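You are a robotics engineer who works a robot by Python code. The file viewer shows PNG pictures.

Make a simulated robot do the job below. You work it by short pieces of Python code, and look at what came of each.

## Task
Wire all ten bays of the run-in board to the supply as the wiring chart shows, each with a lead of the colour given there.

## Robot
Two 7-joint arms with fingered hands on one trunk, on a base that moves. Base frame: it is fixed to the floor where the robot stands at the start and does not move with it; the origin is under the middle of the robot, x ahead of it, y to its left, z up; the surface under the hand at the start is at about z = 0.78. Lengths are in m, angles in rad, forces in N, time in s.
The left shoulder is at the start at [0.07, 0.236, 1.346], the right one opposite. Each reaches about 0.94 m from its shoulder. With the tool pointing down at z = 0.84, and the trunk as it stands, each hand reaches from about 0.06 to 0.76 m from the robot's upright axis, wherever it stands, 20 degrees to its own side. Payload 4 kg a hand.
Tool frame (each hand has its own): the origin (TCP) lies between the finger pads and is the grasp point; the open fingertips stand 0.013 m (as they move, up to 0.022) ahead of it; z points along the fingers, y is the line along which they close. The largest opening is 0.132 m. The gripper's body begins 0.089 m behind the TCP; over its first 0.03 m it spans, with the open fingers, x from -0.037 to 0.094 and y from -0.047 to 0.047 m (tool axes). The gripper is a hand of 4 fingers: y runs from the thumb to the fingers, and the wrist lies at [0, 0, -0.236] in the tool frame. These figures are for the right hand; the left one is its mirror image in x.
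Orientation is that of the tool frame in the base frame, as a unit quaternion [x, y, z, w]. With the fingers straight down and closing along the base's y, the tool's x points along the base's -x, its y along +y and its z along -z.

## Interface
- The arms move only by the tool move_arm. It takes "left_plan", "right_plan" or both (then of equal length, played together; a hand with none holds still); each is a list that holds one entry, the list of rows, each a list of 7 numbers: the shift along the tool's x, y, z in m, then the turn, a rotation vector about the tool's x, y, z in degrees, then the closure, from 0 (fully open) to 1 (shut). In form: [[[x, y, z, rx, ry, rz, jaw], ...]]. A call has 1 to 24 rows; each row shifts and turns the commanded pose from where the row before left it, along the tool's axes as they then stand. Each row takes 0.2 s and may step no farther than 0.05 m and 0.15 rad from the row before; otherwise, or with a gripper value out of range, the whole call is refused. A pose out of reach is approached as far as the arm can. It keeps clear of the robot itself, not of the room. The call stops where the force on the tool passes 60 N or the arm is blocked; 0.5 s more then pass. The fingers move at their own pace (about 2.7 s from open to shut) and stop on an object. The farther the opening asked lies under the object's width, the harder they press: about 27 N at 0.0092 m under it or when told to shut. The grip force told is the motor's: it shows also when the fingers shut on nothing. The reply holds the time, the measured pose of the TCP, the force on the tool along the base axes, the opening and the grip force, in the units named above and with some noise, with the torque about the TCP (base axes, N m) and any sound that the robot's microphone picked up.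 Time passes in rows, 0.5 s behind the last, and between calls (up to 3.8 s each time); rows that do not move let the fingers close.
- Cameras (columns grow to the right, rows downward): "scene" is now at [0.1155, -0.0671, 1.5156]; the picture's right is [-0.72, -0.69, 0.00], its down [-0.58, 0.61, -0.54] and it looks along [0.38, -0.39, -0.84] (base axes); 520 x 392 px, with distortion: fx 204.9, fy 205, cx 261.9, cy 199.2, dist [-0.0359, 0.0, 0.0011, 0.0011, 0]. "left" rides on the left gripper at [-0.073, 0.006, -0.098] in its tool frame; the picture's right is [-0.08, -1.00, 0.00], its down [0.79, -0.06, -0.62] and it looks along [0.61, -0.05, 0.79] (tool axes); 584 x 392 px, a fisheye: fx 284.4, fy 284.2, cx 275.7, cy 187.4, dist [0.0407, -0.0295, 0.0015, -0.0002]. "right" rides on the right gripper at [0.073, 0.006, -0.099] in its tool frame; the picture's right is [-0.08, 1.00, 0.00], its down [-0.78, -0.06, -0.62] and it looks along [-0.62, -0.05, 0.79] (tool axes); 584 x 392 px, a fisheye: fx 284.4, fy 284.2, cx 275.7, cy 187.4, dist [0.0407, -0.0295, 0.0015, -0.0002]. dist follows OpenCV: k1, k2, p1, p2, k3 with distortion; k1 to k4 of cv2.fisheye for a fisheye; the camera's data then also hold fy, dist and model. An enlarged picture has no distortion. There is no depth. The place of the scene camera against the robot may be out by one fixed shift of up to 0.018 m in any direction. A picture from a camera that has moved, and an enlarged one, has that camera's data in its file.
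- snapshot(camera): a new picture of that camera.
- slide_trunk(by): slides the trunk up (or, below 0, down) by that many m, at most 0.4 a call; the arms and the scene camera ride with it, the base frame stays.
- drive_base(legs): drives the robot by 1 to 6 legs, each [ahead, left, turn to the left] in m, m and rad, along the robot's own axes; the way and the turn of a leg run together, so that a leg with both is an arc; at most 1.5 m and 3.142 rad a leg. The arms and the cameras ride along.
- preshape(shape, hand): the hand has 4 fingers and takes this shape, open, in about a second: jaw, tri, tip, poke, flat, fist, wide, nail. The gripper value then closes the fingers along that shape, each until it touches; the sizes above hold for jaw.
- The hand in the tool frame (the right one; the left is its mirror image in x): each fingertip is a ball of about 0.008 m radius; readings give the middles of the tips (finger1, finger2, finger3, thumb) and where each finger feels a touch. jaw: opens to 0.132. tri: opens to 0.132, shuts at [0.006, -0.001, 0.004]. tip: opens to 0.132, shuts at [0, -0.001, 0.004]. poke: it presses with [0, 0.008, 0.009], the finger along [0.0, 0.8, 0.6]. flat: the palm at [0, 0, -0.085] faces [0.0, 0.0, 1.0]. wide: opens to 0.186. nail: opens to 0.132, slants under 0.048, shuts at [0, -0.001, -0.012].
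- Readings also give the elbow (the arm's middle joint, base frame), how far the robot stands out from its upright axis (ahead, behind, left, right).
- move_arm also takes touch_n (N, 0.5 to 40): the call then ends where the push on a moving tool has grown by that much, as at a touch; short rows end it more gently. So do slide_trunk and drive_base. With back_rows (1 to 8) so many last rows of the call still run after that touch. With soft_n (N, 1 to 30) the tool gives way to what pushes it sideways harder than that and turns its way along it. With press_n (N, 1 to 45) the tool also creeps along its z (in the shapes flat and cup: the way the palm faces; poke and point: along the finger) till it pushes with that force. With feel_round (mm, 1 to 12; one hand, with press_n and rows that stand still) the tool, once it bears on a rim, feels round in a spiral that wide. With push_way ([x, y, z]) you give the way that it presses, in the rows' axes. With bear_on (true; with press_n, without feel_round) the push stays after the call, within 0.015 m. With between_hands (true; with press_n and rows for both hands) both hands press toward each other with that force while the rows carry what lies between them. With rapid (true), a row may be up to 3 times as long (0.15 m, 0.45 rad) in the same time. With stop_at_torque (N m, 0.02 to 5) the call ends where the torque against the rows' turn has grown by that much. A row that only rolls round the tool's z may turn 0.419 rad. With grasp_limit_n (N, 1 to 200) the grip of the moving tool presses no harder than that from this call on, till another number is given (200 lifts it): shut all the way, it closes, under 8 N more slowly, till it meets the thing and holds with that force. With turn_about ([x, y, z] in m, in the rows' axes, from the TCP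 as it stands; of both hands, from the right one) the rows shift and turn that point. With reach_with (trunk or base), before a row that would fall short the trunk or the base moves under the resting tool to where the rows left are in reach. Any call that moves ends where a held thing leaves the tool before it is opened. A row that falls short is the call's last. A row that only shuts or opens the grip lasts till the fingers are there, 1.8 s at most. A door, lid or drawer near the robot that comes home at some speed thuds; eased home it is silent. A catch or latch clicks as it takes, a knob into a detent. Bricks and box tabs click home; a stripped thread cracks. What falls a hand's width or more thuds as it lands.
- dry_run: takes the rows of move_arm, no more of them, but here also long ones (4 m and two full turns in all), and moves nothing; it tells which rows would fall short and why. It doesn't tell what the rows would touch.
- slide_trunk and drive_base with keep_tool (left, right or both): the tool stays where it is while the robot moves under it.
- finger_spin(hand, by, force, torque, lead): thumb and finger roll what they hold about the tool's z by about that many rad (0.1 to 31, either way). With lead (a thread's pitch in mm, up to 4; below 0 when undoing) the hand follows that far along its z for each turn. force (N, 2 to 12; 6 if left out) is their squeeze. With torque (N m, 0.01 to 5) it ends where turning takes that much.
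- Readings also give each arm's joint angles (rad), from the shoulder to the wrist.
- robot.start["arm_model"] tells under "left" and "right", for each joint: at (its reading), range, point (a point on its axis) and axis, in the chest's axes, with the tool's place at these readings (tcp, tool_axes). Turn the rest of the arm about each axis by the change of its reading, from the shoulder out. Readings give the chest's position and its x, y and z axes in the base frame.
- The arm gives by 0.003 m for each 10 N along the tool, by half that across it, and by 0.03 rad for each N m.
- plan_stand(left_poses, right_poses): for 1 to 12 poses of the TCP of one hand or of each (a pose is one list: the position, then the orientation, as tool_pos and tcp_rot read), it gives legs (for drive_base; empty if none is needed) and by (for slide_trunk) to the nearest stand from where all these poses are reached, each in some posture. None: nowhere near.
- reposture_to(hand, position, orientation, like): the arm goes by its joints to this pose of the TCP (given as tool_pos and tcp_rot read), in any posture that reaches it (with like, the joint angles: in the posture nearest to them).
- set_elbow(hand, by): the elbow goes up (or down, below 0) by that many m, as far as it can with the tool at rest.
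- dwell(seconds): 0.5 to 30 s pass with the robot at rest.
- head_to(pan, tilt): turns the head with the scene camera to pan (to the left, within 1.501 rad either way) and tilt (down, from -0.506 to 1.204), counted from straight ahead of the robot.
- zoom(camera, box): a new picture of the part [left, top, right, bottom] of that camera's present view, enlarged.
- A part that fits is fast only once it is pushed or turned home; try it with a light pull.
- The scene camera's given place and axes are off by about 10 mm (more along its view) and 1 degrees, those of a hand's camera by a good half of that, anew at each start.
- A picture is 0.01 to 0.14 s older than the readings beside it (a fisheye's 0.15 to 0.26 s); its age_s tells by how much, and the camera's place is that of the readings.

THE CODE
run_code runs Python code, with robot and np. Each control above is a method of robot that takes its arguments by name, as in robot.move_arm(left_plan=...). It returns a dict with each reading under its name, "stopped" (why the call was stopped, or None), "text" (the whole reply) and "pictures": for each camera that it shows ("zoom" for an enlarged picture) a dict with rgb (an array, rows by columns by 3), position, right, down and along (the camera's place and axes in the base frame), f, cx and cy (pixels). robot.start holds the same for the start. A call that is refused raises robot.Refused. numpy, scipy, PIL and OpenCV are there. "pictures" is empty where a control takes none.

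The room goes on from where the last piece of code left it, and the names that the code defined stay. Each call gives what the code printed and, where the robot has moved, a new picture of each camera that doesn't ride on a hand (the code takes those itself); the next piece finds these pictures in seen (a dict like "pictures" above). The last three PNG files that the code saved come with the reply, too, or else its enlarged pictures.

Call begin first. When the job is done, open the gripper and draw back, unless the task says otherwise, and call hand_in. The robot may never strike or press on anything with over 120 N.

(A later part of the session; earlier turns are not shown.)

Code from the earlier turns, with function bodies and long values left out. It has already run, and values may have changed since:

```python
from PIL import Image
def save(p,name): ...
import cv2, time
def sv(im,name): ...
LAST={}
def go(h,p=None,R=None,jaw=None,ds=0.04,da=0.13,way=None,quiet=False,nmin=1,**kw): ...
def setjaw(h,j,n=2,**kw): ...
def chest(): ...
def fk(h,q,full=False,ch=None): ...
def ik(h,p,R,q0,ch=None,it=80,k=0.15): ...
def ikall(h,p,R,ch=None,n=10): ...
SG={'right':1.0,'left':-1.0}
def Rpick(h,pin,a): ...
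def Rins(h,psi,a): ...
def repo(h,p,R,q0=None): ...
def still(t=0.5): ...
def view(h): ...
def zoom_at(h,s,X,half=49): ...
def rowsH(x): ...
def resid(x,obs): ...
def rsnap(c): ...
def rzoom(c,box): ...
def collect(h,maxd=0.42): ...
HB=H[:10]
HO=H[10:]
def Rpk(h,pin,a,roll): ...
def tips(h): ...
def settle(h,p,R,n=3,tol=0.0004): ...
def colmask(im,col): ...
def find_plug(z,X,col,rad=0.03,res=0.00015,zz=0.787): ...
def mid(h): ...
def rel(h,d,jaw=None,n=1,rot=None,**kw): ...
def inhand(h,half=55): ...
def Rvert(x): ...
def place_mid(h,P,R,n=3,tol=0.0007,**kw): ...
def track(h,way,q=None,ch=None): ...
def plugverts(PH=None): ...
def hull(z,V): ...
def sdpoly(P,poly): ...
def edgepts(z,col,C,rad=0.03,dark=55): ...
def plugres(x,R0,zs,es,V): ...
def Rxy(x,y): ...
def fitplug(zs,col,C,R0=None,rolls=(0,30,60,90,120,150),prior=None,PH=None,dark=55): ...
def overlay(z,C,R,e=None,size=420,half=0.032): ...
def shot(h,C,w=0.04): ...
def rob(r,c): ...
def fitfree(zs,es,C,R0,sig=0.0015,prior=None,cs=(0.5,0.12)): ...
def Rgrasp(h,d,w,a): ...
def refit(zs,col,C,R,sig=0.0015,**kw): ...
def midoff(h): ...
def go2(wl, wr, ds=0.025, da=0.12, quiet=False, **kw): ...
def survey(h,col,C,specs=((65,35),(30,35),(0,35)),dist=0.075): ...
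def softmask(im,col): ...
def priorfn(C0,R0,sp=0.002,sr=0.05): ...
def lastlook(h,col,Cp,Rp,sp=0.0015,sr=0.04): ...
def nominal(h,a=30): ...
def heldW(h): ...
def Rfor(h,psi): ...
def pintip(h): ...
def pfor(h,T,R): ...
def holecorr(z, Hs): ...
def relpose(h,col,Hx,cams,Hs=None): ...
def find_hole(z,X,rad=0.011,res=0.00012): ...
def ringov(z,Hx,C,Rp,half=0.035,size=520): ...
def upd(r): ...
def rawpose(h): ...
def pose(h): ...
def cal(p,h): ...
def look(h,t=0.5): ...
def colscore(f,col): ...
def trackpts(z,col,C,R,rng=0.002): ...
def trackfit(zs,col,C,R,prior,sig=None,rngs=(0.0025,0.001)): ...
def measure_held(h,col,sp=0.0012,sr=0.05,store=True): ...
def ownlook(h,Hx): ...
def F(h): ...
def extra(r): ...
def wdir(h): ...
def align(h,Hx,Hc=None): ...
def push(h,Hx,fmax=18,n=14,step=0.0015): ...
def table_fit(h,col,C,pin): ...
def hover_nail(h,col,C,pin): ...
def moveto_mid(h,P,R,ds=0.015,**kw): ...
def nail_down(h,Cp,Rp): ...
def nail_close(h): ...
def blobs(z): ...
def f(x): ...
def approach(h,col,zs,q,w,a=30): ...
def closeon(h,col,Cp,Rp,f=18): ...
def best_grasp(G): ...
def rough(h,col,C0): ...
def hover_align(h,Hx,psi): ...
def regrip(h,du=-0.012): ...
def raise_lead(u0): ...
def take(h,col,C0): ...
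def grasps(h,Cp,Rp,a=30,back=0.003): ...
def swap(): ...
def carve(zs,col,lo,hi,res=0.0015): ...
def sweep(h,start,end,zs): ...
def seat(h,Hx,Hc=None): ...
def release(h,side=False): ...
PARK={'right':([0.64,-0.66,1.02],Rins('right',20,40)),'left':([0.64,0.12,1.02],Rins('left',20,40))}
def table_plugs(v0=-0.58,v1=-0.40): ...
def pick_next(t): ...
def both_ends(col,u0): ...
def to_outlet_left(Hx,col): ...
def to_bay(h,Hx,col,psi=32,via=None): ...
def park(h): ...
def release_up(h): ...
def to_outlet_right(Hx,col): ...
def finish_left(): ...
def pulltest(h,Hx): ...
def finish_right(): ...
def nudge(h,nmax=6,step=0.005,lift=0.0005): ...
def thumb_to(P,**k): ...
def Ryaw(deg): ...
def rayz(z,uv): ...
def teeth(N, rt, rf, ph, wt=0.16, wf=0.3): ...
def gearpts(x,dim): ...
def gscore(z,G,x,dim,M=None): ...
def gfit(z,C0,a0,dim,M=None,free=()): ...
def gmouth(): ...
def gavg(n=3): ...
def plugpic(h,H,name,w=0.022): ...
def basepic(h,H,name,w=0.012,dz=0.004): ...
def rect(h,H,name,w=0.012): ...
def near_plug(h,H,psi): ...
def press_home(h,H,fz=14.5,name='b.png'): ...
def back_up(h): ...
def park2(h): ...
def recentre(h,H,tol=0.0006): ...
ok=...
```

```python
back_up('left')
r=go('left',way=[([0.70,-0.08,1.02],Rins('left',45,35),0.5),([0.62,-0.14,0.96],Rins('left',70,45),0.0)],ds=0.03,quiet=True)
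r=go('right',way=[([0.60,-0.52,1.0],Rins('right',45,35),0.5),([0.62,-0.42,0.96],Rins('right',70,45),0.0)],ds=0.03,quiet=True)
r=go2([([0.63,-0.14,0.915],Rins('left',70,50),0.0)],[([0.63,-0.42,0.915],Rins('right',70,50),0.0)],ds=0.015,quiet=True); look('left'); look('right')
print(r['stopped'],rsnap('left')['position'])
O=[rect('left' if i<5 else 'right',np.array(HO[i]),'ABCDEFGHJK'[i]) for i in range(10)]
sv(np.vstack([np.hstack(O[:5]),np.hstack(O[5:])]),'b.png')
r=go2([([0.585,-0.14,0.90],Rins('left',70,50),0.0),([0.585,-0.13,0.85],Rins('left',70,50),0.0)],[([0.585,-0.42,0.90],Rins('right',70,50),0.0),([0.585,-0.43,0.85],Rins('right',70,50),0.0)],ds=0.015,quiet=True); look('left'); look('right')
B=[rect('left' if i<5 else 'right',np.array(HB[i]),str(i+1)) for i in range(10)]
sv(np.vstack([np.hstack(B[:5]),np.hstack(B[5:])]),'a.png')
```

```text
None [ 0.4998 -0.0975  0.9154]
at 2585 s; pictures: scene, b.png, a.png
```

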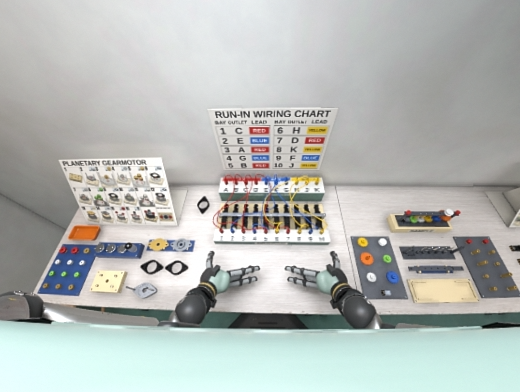

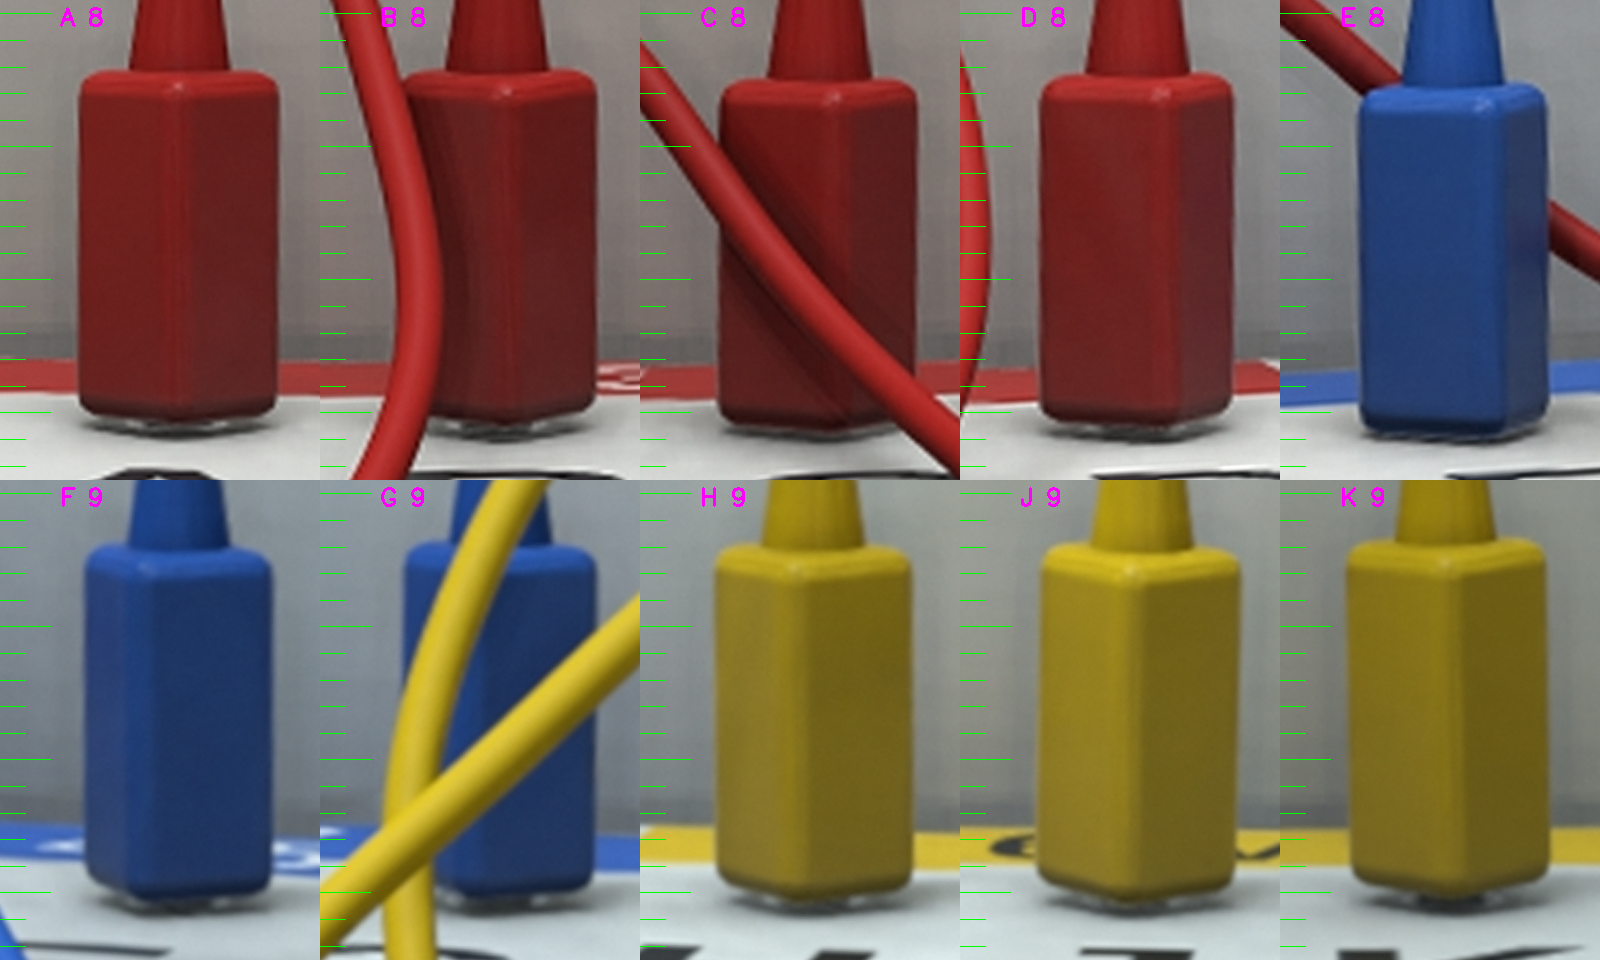

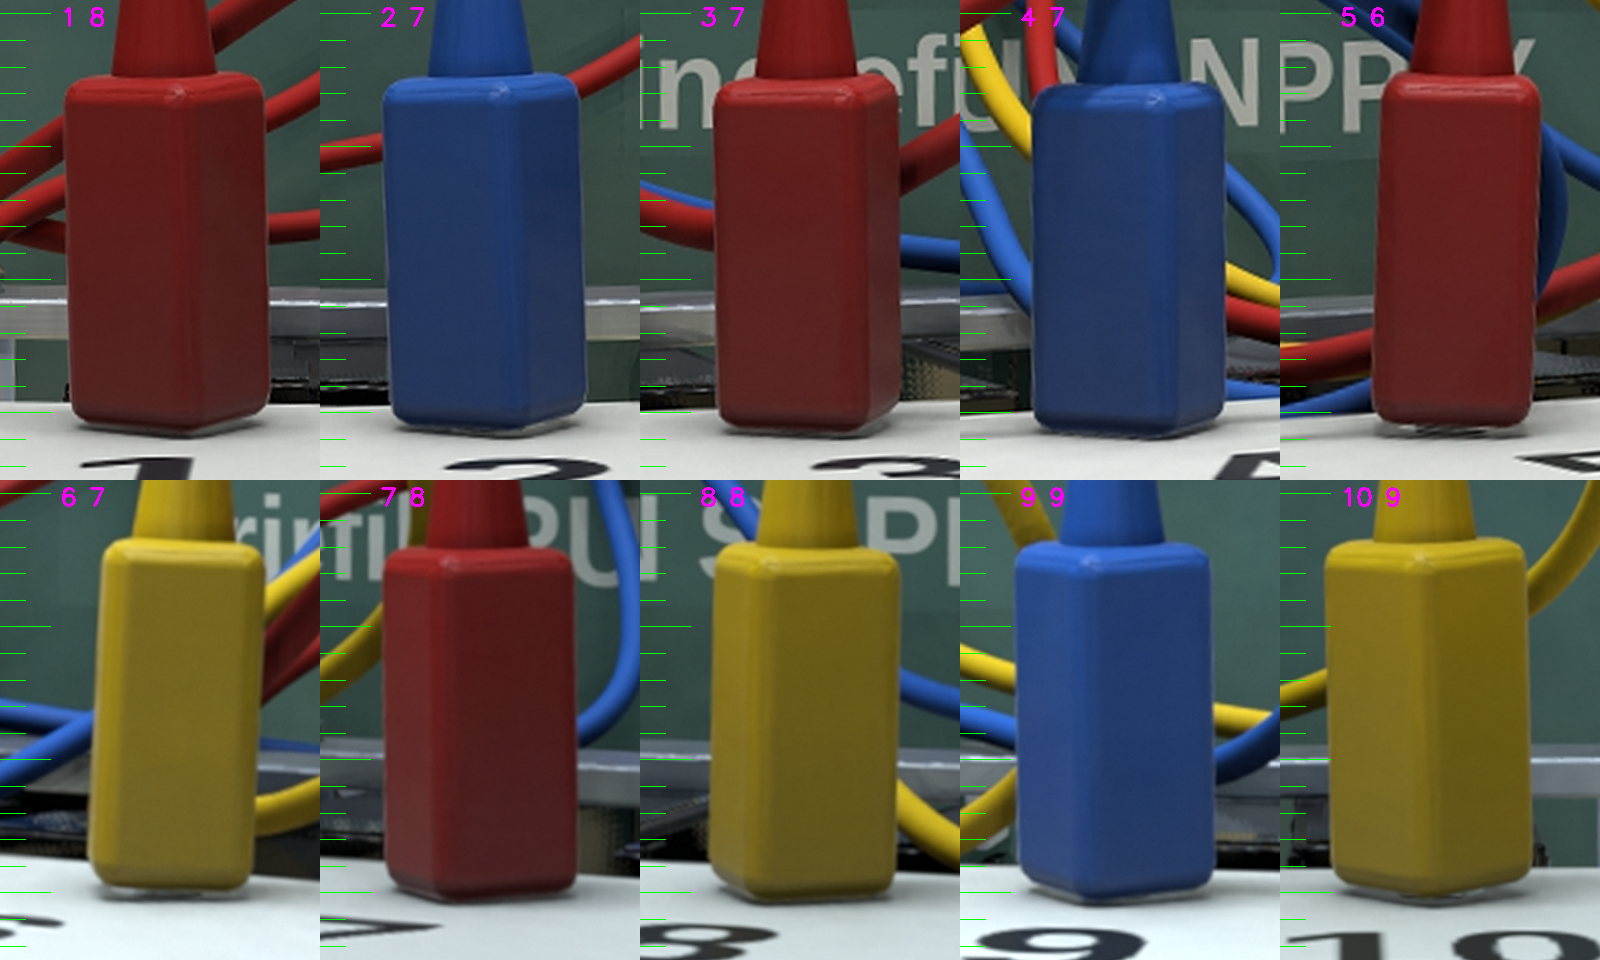

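```python
r=go2([([0.58,-0.12,0.97],Rins('left',45,35),0.55),(*PARK['left'],None)],[([0.58,-0.46,0.97],Rins('right',45,35),0.55),(*PARK['right'],None)],ds=0.03,quiet=True)
save(rzoom('scene',[213,160,275,207]),'a.png'); save(rzoom('scene',[268,160,330,207]),'b.png')
a=np.array(Image.open('a.png'));b=np.array(Image.open('b.png')); sv(cv2.resize(np.hstack([a,b]),None,fx=1.5,fy=1.5,interpolation=cv2.INTER_CUBIC),'a.png')
from scipy.spatial.transform import Rotation as Rot
def dry(h,P,R):
    p0,R0=pose(h); row=[*(R0.T@(P-p0)),*np.degrees(Rot.from_matrix(R0.T@R).as_rotvec()),0.8]
    return robot.dry_run(**{h+'_plan':[[[float(x) for x in row]]]})['text'].split('\n')[0][:150]
for h,i in (('left',1),('left',3),('left',5),('right',5),('right',6),('right',9)):
    for a_ in (22,): print(h,i,a_,dry(h,np.array(HO[i])+[0,0,0.02],Rins(h,45,a_)))
```

```text
left 1 22 every row is in reach
left 3 22 every row is in reach
left 5 22 every row is in reach
right 5 22 every row is in reach
right 6 22 every row is in reach
right 9 22 every row is in reach
at 2589 s; pictures: scene, b.png, a.png
```

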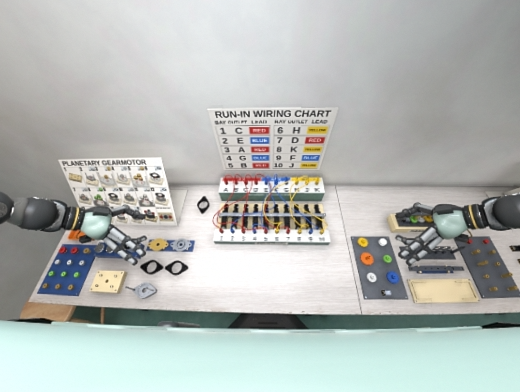

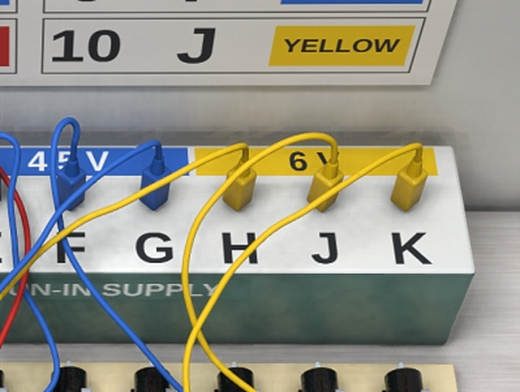

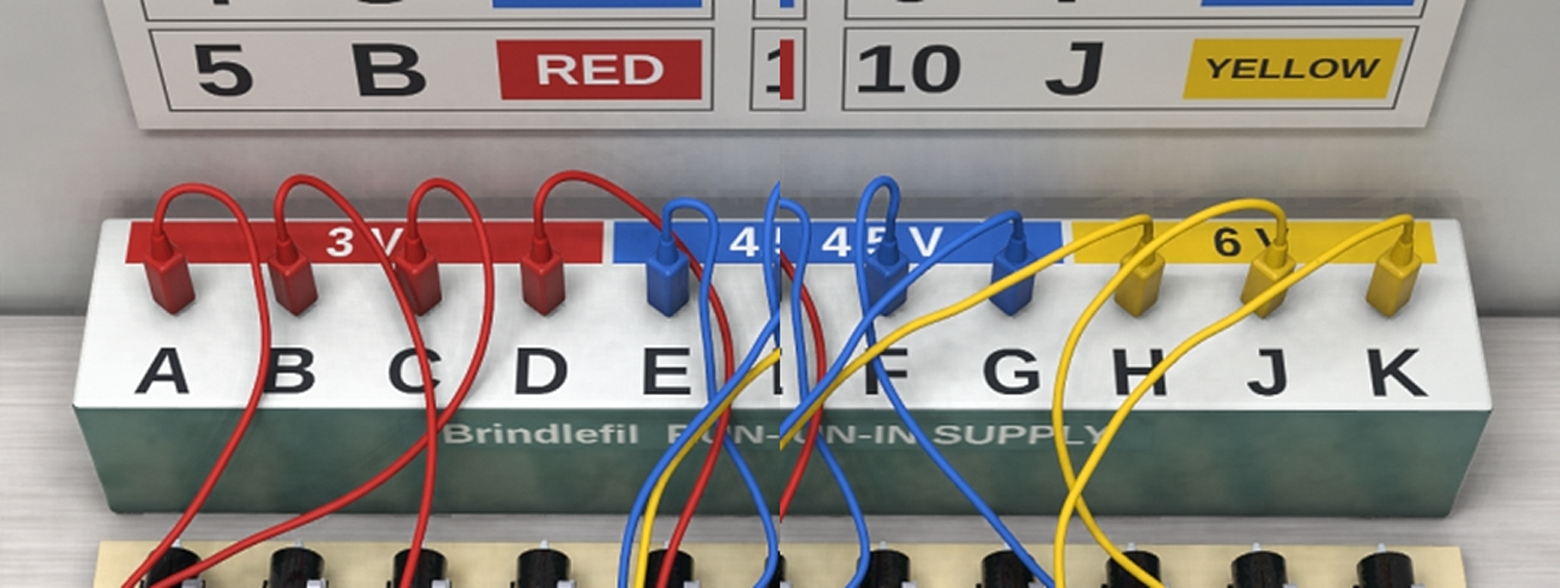

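```python
def near_out(h,H,psi=45,a=22,hz=0.018,tn=2.0):
    H=np.array(H); R=Rins(h,psi,a); p0=pose(h)[0]; top=H+[0,0,hz]
    p=top-R@np.array([0,-0.0003,0.004]); hi=p+[-0.004,0,0.085]
    way=[(hi,R,0.83)]
    if np.linalg.norm(p0-hi)>0.12: way=[([hi[0]-0.08,hi[1]-SG[h]*0.05,1.02],R,0.83)]+way
    r=go(h,way=way,ds=0.025,quiet=True)
    if r['stopped']: return False
    look(h); e=top+[0,0,0.045]-mid(h); r=rel(h,e,n=5,touch_n=tn); look(h)
    if not r['stopped']:
        r=rel(h,top+[0,0,0.018]-mid(h),n=7,touch_n=tn); look(h)
    z1=shot(h,top,0.045)
    if not r['stopped']:
        r=rel(h,top-mid(h),n=6,touch_n=tn); look(h)
    e=top-mid(h)
    if not r['stopped'] and np.linalg.norm(e)>0.0009: r=rel(h,e,n=2,touch_n=tn); look(h)
    print('stopped' if r['stopped'] else 'free','mid-top',((mid(h)-top)*1000).round(1),'F',F(h).round(1),LAST[h+'_touch'],'w',LAST[h+'_width'])
    z2=shot(h,top,0.045); sv(np.hstack([z1['rgb'],z2['rgb']]),'a.png'); return not r['stopped']
def leave_out(h,opn=True):
    if opn: r=rel(h,[0,0,0.001]); r=setjaw(h,0.83,5)
    r=rel(h,[0,0,0.045],n=9,touch_n=2.5)
    if not r['stopped']: r=rel(h,[-0.004,0,0.04],n=5,touch_n=2.5)
    look(h); print('left plug',r['stopped'],F(h).round(1)); return not r['stopped']
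ok=near_out('right',HO[5]); print(ok)
```

```text
free mid-top [-1.  -0.9  0.1] F [ 0.1 -0.   0.2] None w 0.0216
True
at 2603 s; pictures: scene, a.png
```

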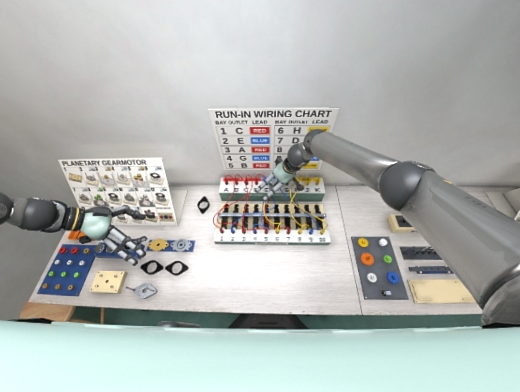

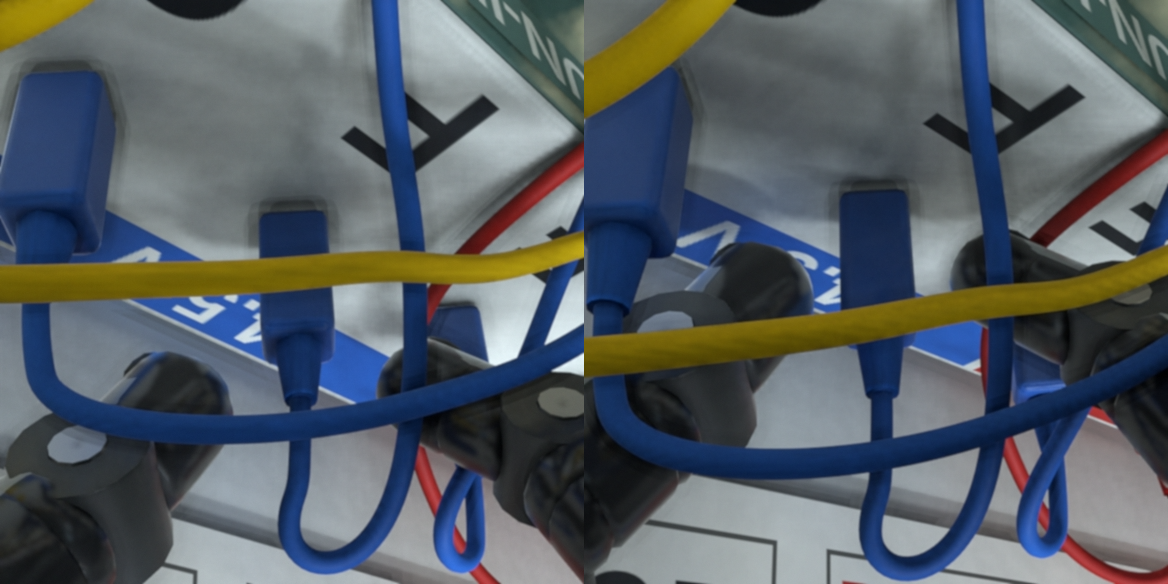

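```python
ok=press_home('right',HO[5],fz=13.5); print(ok)
if leave_out('right') and ok: ok=near_out('right',HO[6]); print(ok)
```

```text
w 0.0054 g 27.2 F [ 0.   0.7 -0.1] [None, [-0.0004, 0.0059, 0.0059], None, [0.0001, -0.006, 0.0032]]
push ['18.3/3.4', '16.4/9.0', '17.5/10.9', '17.4/11.9', '17.2/13.2', '17.4/15.6'] [-1.2 -1.1 15.6]
rest [0.2 0.7 4. ] [-0.5  0.5 17.5]
True
left plug None [-0.1 -0.2  0.1]
stopped mid-top [ 1.9 -0.9  1.9] F [ 0.2 -0.4  2.5] None w 0.0227
False
at 2631 s; pictures: scene, b.png, a.png
```

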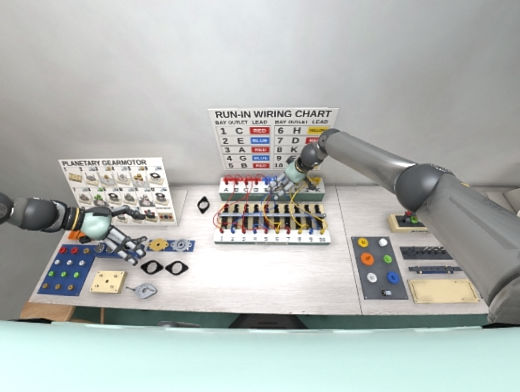

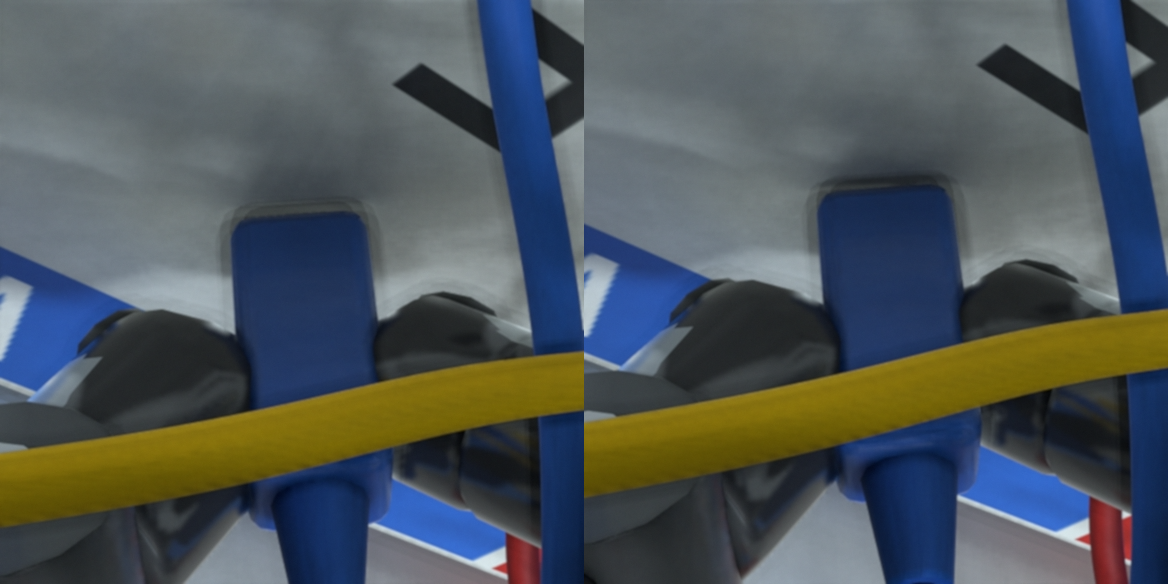

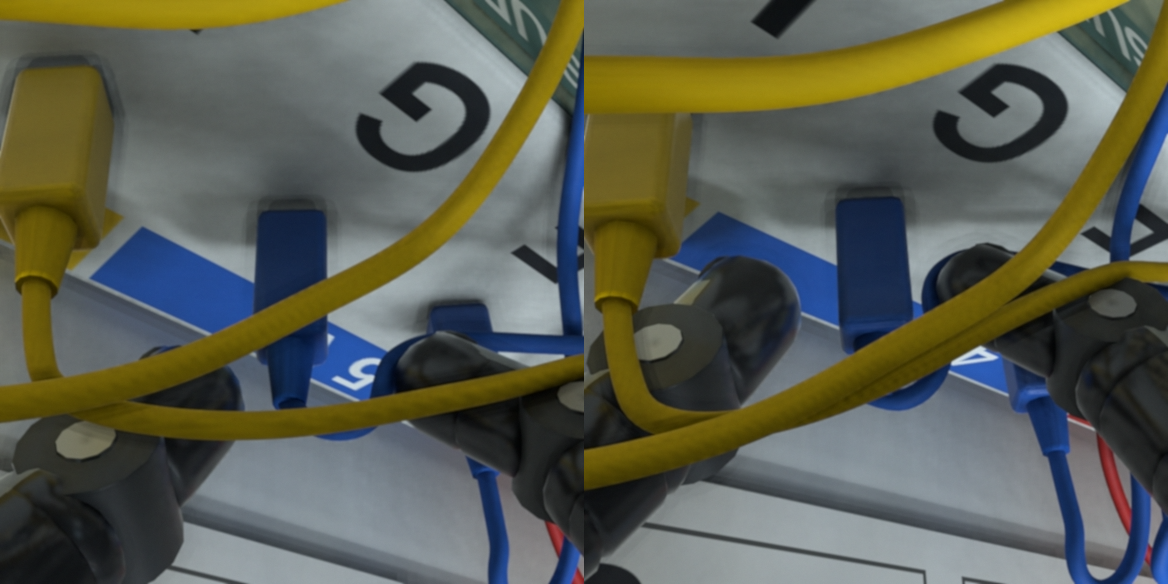

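```python
def near_out(h,H,psi=45,a=22,hz=0.018,tn=2.0,off=0.009):
    H=np.array(H); R=Rins(h,psi,a); p0=pose(h)[0]; top=H+[0,0,hz]; w=(-R[:,2])*[1,1,0]; w/=np.linalg.norm(w)
    p=top-R@np.array([0,-0.0003,0.004]); hi=p+off*w+[-0.002,0,0.085]
    way=[(hi,R,0.83)]
    if np.linalg.norm(p0-hi)>0.12: way=[([hi[0]-0.08,hi[1]-SG[h]*0.05,1.02],R,0.83)]+way
    r=go(h,way=way,ds=0.025,quiet=True)
    if r['stopped']: return False
    look(h); e=top+off*w+[0,0,0.05]-mid(h); r=rel(h,e,n=5,touch_n=tn); look(h)
    if not r['stopped']:
        r=rel(h,top+off*w+[0,0,0.018]-mid(h),n=7,touch_n=tn); look(h)
    z1=shot(h,top,0.045)
    if not r['stopped']:
        r=rel(h,top-mid(h),n=6,touch_n=tn); look(h)
    e=top-mid(h)
    if not r['stopped'] and np.linalg.norm(e)>0.0009: r=rel(h,e,n=2,touch_n=tn); look(h)
    print('stopped' if r['stopped'] else 'free','mid-top',((mid(h)-top)*1000).round(1),'F',F(h).round(1),LAST[h+'_touch'],'w',LAST[h+'_width'])
    z2=shot(h,top,0.045); sv(np.hstack([z1['rgb'],z2['rgb']]),'a.png'); return not r['stopped']
def leave_out(h,opn=True,off=0.009):
    if opn: r=rel(h,[0,0,0.001]); r=setjaw(h,0.83,5)
    r=rel(h,off*wdir(h)+[0,0,0.018],n=5,touch_n=2.5)
    if not r['stopped']: r=rel(h,[0,0,0.03],n=6,touch_n=2.5)
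    if not r['stopped']: r=rel(h,[-0.002,0,0.037],n=5,touch_n=2.5)
    look(h); print('left plug',r['stopped'],F(h).round(1)); return not r['stopped']
if leave_out('right',opn=False,off=0.0):
    save(shot('right',np.array(HO[6])+[0,0,0.03],0.06),'b.png')
    ok=near_out('right',HO[6],off=0.010); print(ok)
```

```text
left plug None [0.4 0.2 0. ]
free mid-top [ 1.6 -1.4  0.7] F [-0.   0.1  0. ] None w 0.0228
True
at 2646 s; pictures: scene, b.png, a.png
```

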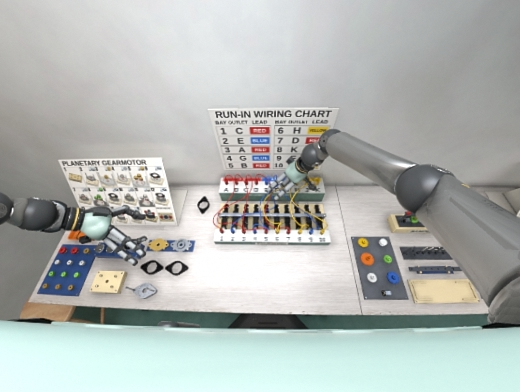

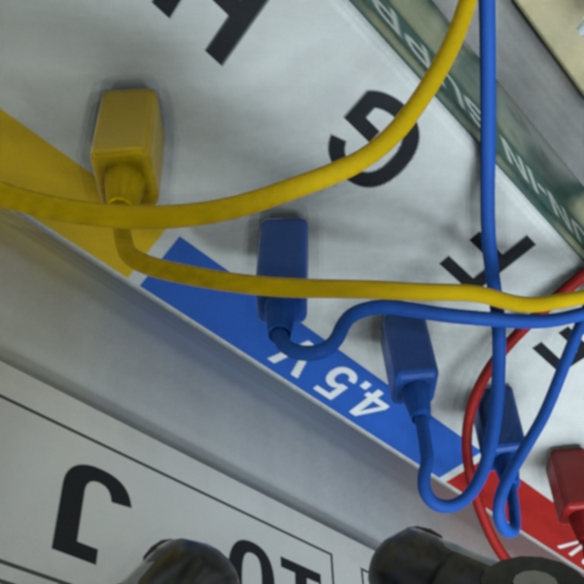

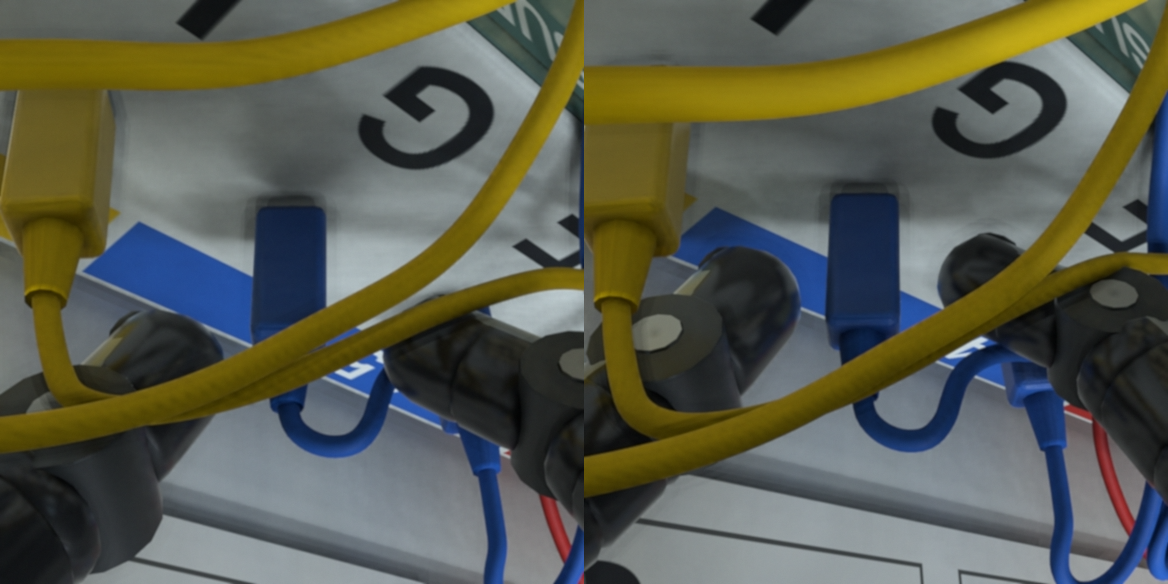

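```python
ok=press_home('right',HO[6],fz=13.5); print(ok)
if leave_out('right',off=0.010) and ok: ok=near_out('right',HO[7],off=0.010); print(ok)
```

```text
w 0.0069 g 27.1 F [ 0.1  0.1 -0.2] [None, [-0.0001, 0.0062, 0.0045], None, [-0.0001, -0.0063, 0.003]]
push ['17.4/3.6', '17.2/6.8', '17.1/9.2', '15.7/9.1', '16.0/12.4', '16.4/15.4'] [-2.9 -1.3 15.4]
rest [-0.7 -0.5  3.8] [ 2.2  0.4 16.3]
True
left plug None [-0.   0.3 -0. ]
free mid-top [-0.1  0.5 -0.7] F [ 0.1 -0.3  0.6] None w 0.0228
True
at 2674 s; pictures: scene, b.png, a.png
```

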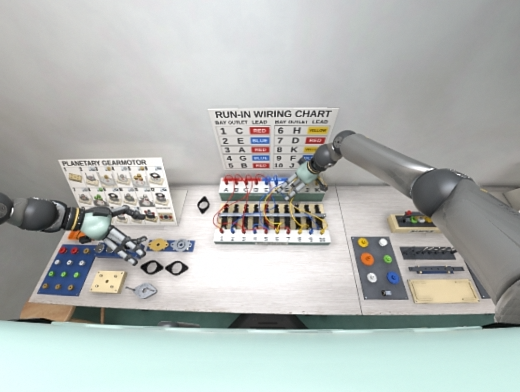

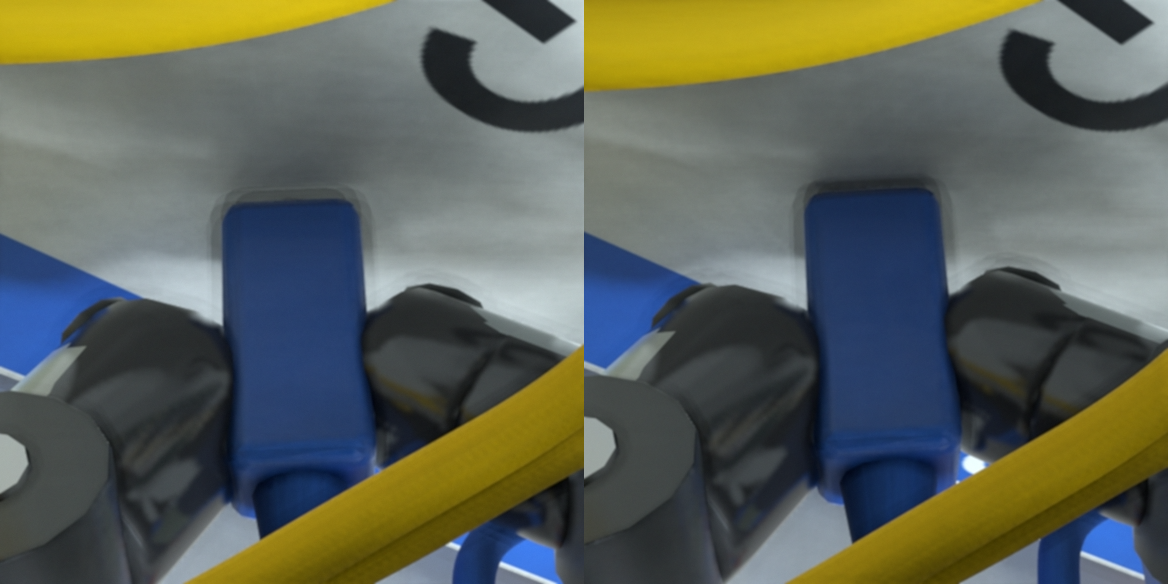

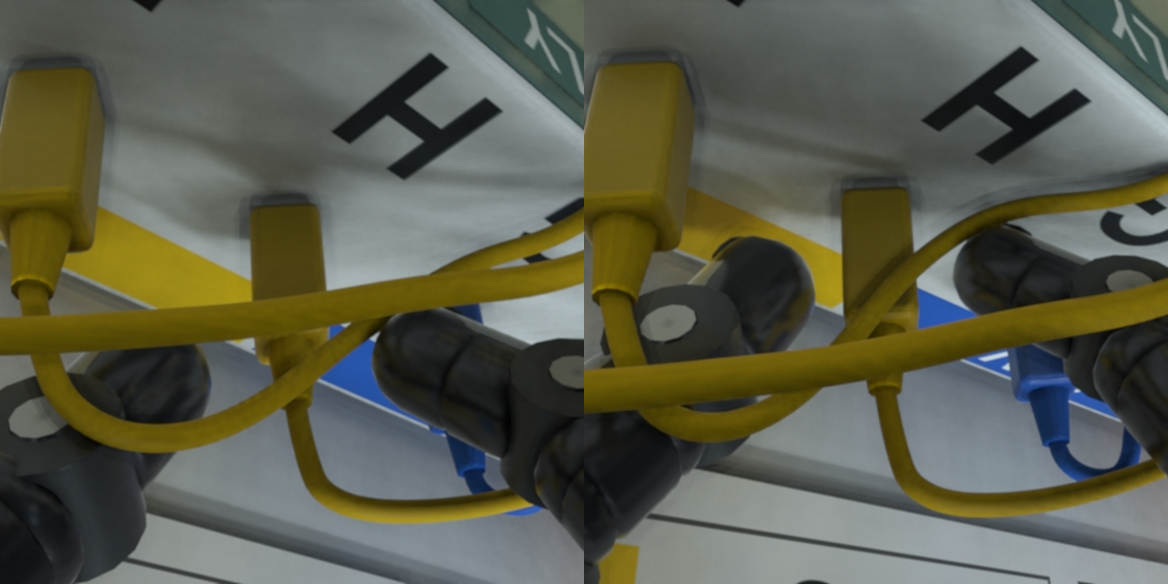

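```python
H=np.array(HO[7]); rel('right',[0,0,0.0025],n=2)
r=setjaw('right',1.0,10,grasp_limit_n=3); look('right'); print(LAST['right_width'],LAST['right_finger_force'],LAST['right_touch'],F('right').round(1),(mid('right')-H)*1000)
z1=shot('right',H+[0,0,0.016],0.03); z2=shot('left',H+[0,0,0.016],0.05); sv(np.hstack([z1['rgb'],z2['rgb']]),'a.png')
```

```text
0.008 3.3 [None, [0.0001, 0.0059, 0.0051], None, [0.0001, -0.0071, 0.0039]] [ 0.4 -0.6  0.4] [ 0.9919 -0.6949 18.9674]
at 2678 s; pictures: scene, a.png
```

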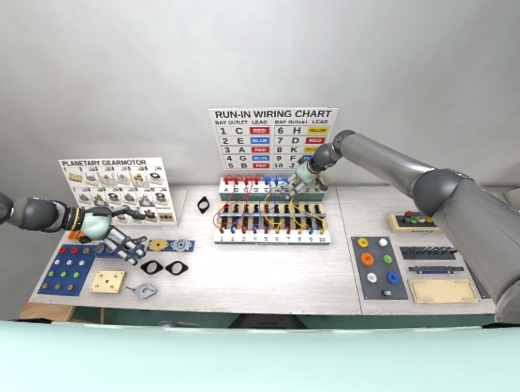

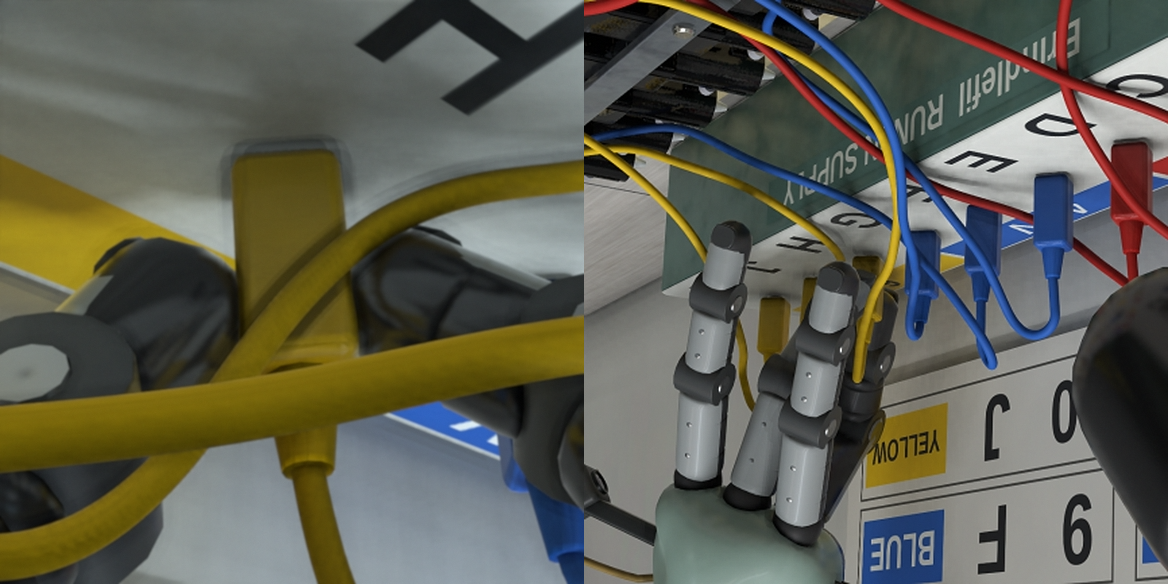

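```python
ok=press_home('right',HO[7],fz=13.5); print(ok)
if leave_out('right',off=0.010) and ok:
    save(shot('right',np.array(HO[8])+[0,0,0.03],0.08),'c.png')
    ok=near_out('right',HO[8],off=0.008,hz=0.019); print(ok)
```

```text
w 0.0067 g 27.0 F [ 1.4 -0.3 -0.3] [None, [0.0002, 0.0044, 0.0054], None, [0.0001, -0.007, 0.0042]]
push ['20.0/3.7', '18.9/7.2', '18.6/9.8', '18.3/11.2', '18.0/12.9', '17.8/14.5'] [-2.3 -0.3 14.5]
rest [0.6 0.5 3.3] [ 0.6  1.2 18.9]
True
left plug None [ 0.2 -0.1  0.3]
free mid-top [ 0.1 -0.7 -1.1] F [-0.3 -0.1  0.3] None w 0.0233
True
at 2706 s; pictures: scene, b.png, c.png, a.png
```

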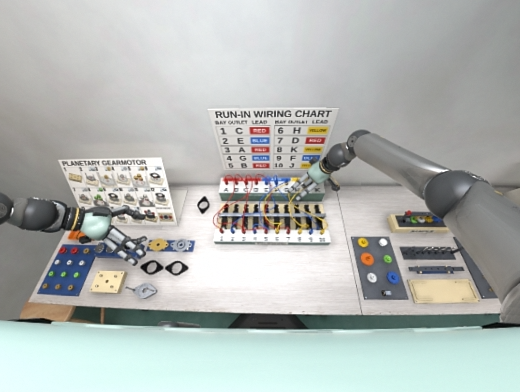

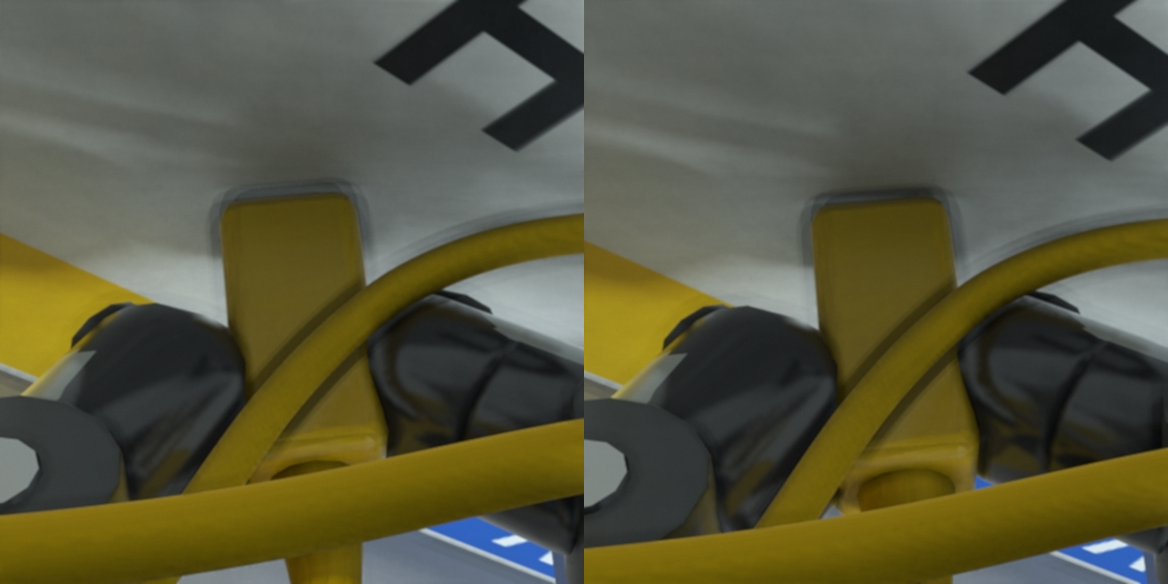

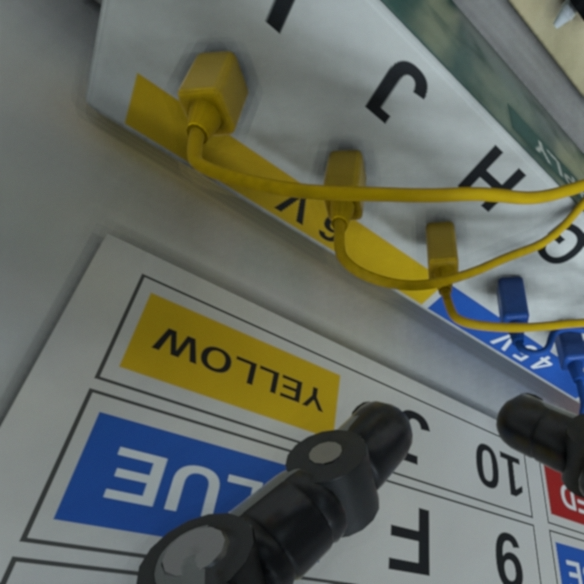

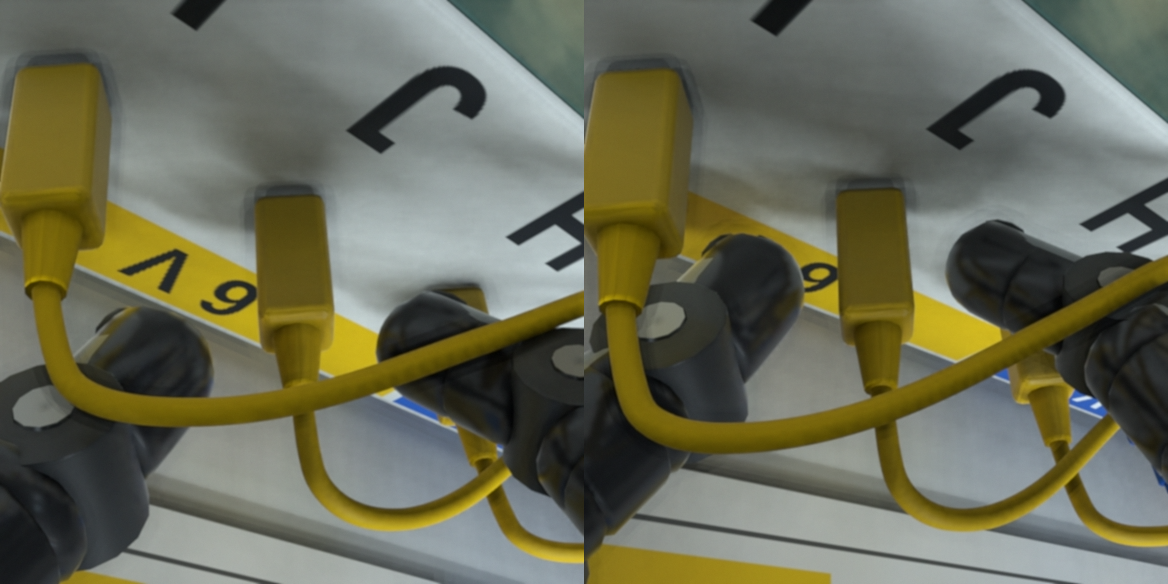

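```python
ok=press_home('right',HO[8],fz=13.5); print(ok)
if leave_out('right',off=0.008) and ok:
    ok=near_out('right',HO[9],off=0.016,hz=0.018); print(ok)
```

```text
w 0.0058 g 26.5 F [ 0.6  0.8 -0. ] [None, [0.0005, 0.0065, 0.0048], None, [0.0003, -0.0052, 0.0029]]
push ['17.2/4.0', '16.4/7.1', '16.0/9.8', '15.8/11.2', '15.6/12.9', '14.6/15.4'] [-2.9 -0.7 15.4]
rest [-0.1  0.6  3.5] [ 0.8 -0.3 17.2]
True
left plug None [0.1 0.5 0.2]
free mid-top [-0.1 -0.1 -0.5] F [-0.1  0.  -0.4] None w 0.0226
True
at 2736 s; pictures: scene, b.png, a.png
```

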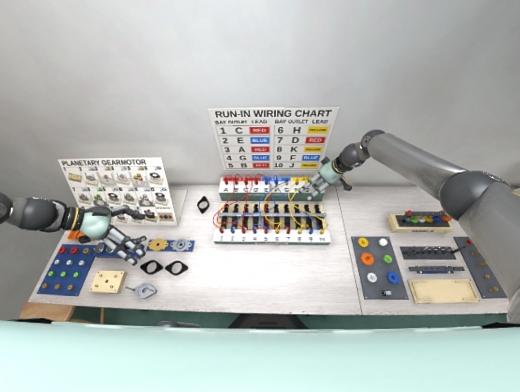

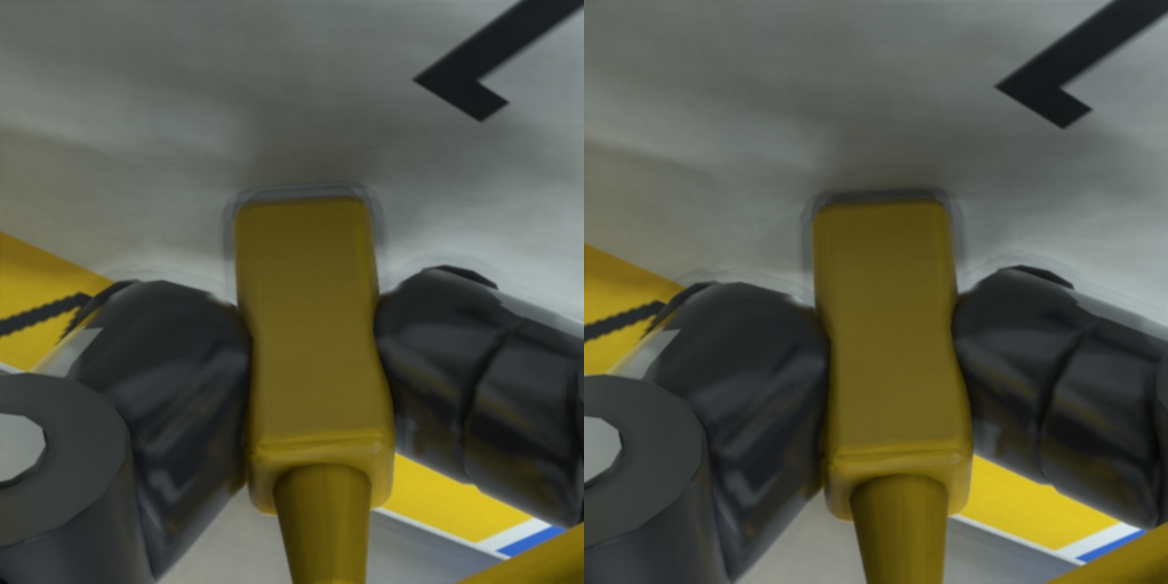

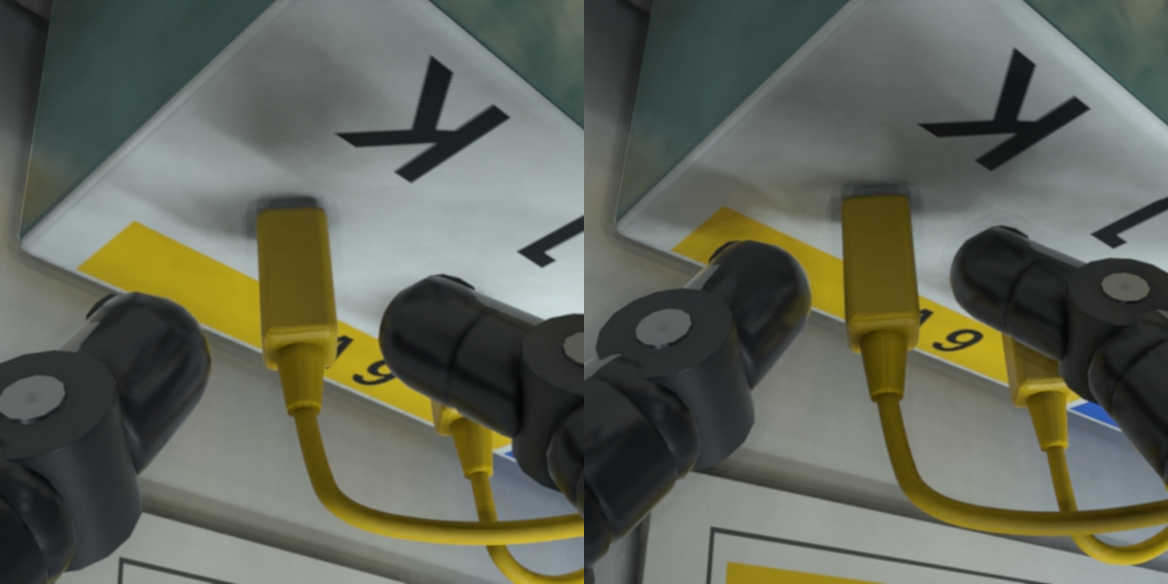

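```python
ok=press_home('right',HO[9],fz=13.5); print(ok)
if leave_out('right',off=0.016) and ok:
    park('right')
    ok=near_out('left',HO[3],psi=48,off=-0.002,hz=0.019); print(ok)
```

```text
w 0.0078 g 27.0 F [-0.5  1.6 -0. ] [None, [0.001, 0.0042, 0.0041], None, [0.0, -0.0069, 0.003]]
push ['18.0/2.9', '17.4/6.5', '16.4/8.5', '15.9/9.5', '15.7/11.1', '15.5/13.0', '14.8/14.6'] [-3.8  0.6 14.6]
rest [-0.8  0.3  3.3] [-0.   0.1 15.3]
True
left plug None [ 0.1  0.1 -0.3]
free mid-top [ 0.  -0.1  0.6] F [ 1.  -0.4  1.8] None w 0.0238
True
at 2773 s; pictures: scene, b.png, a.png
```

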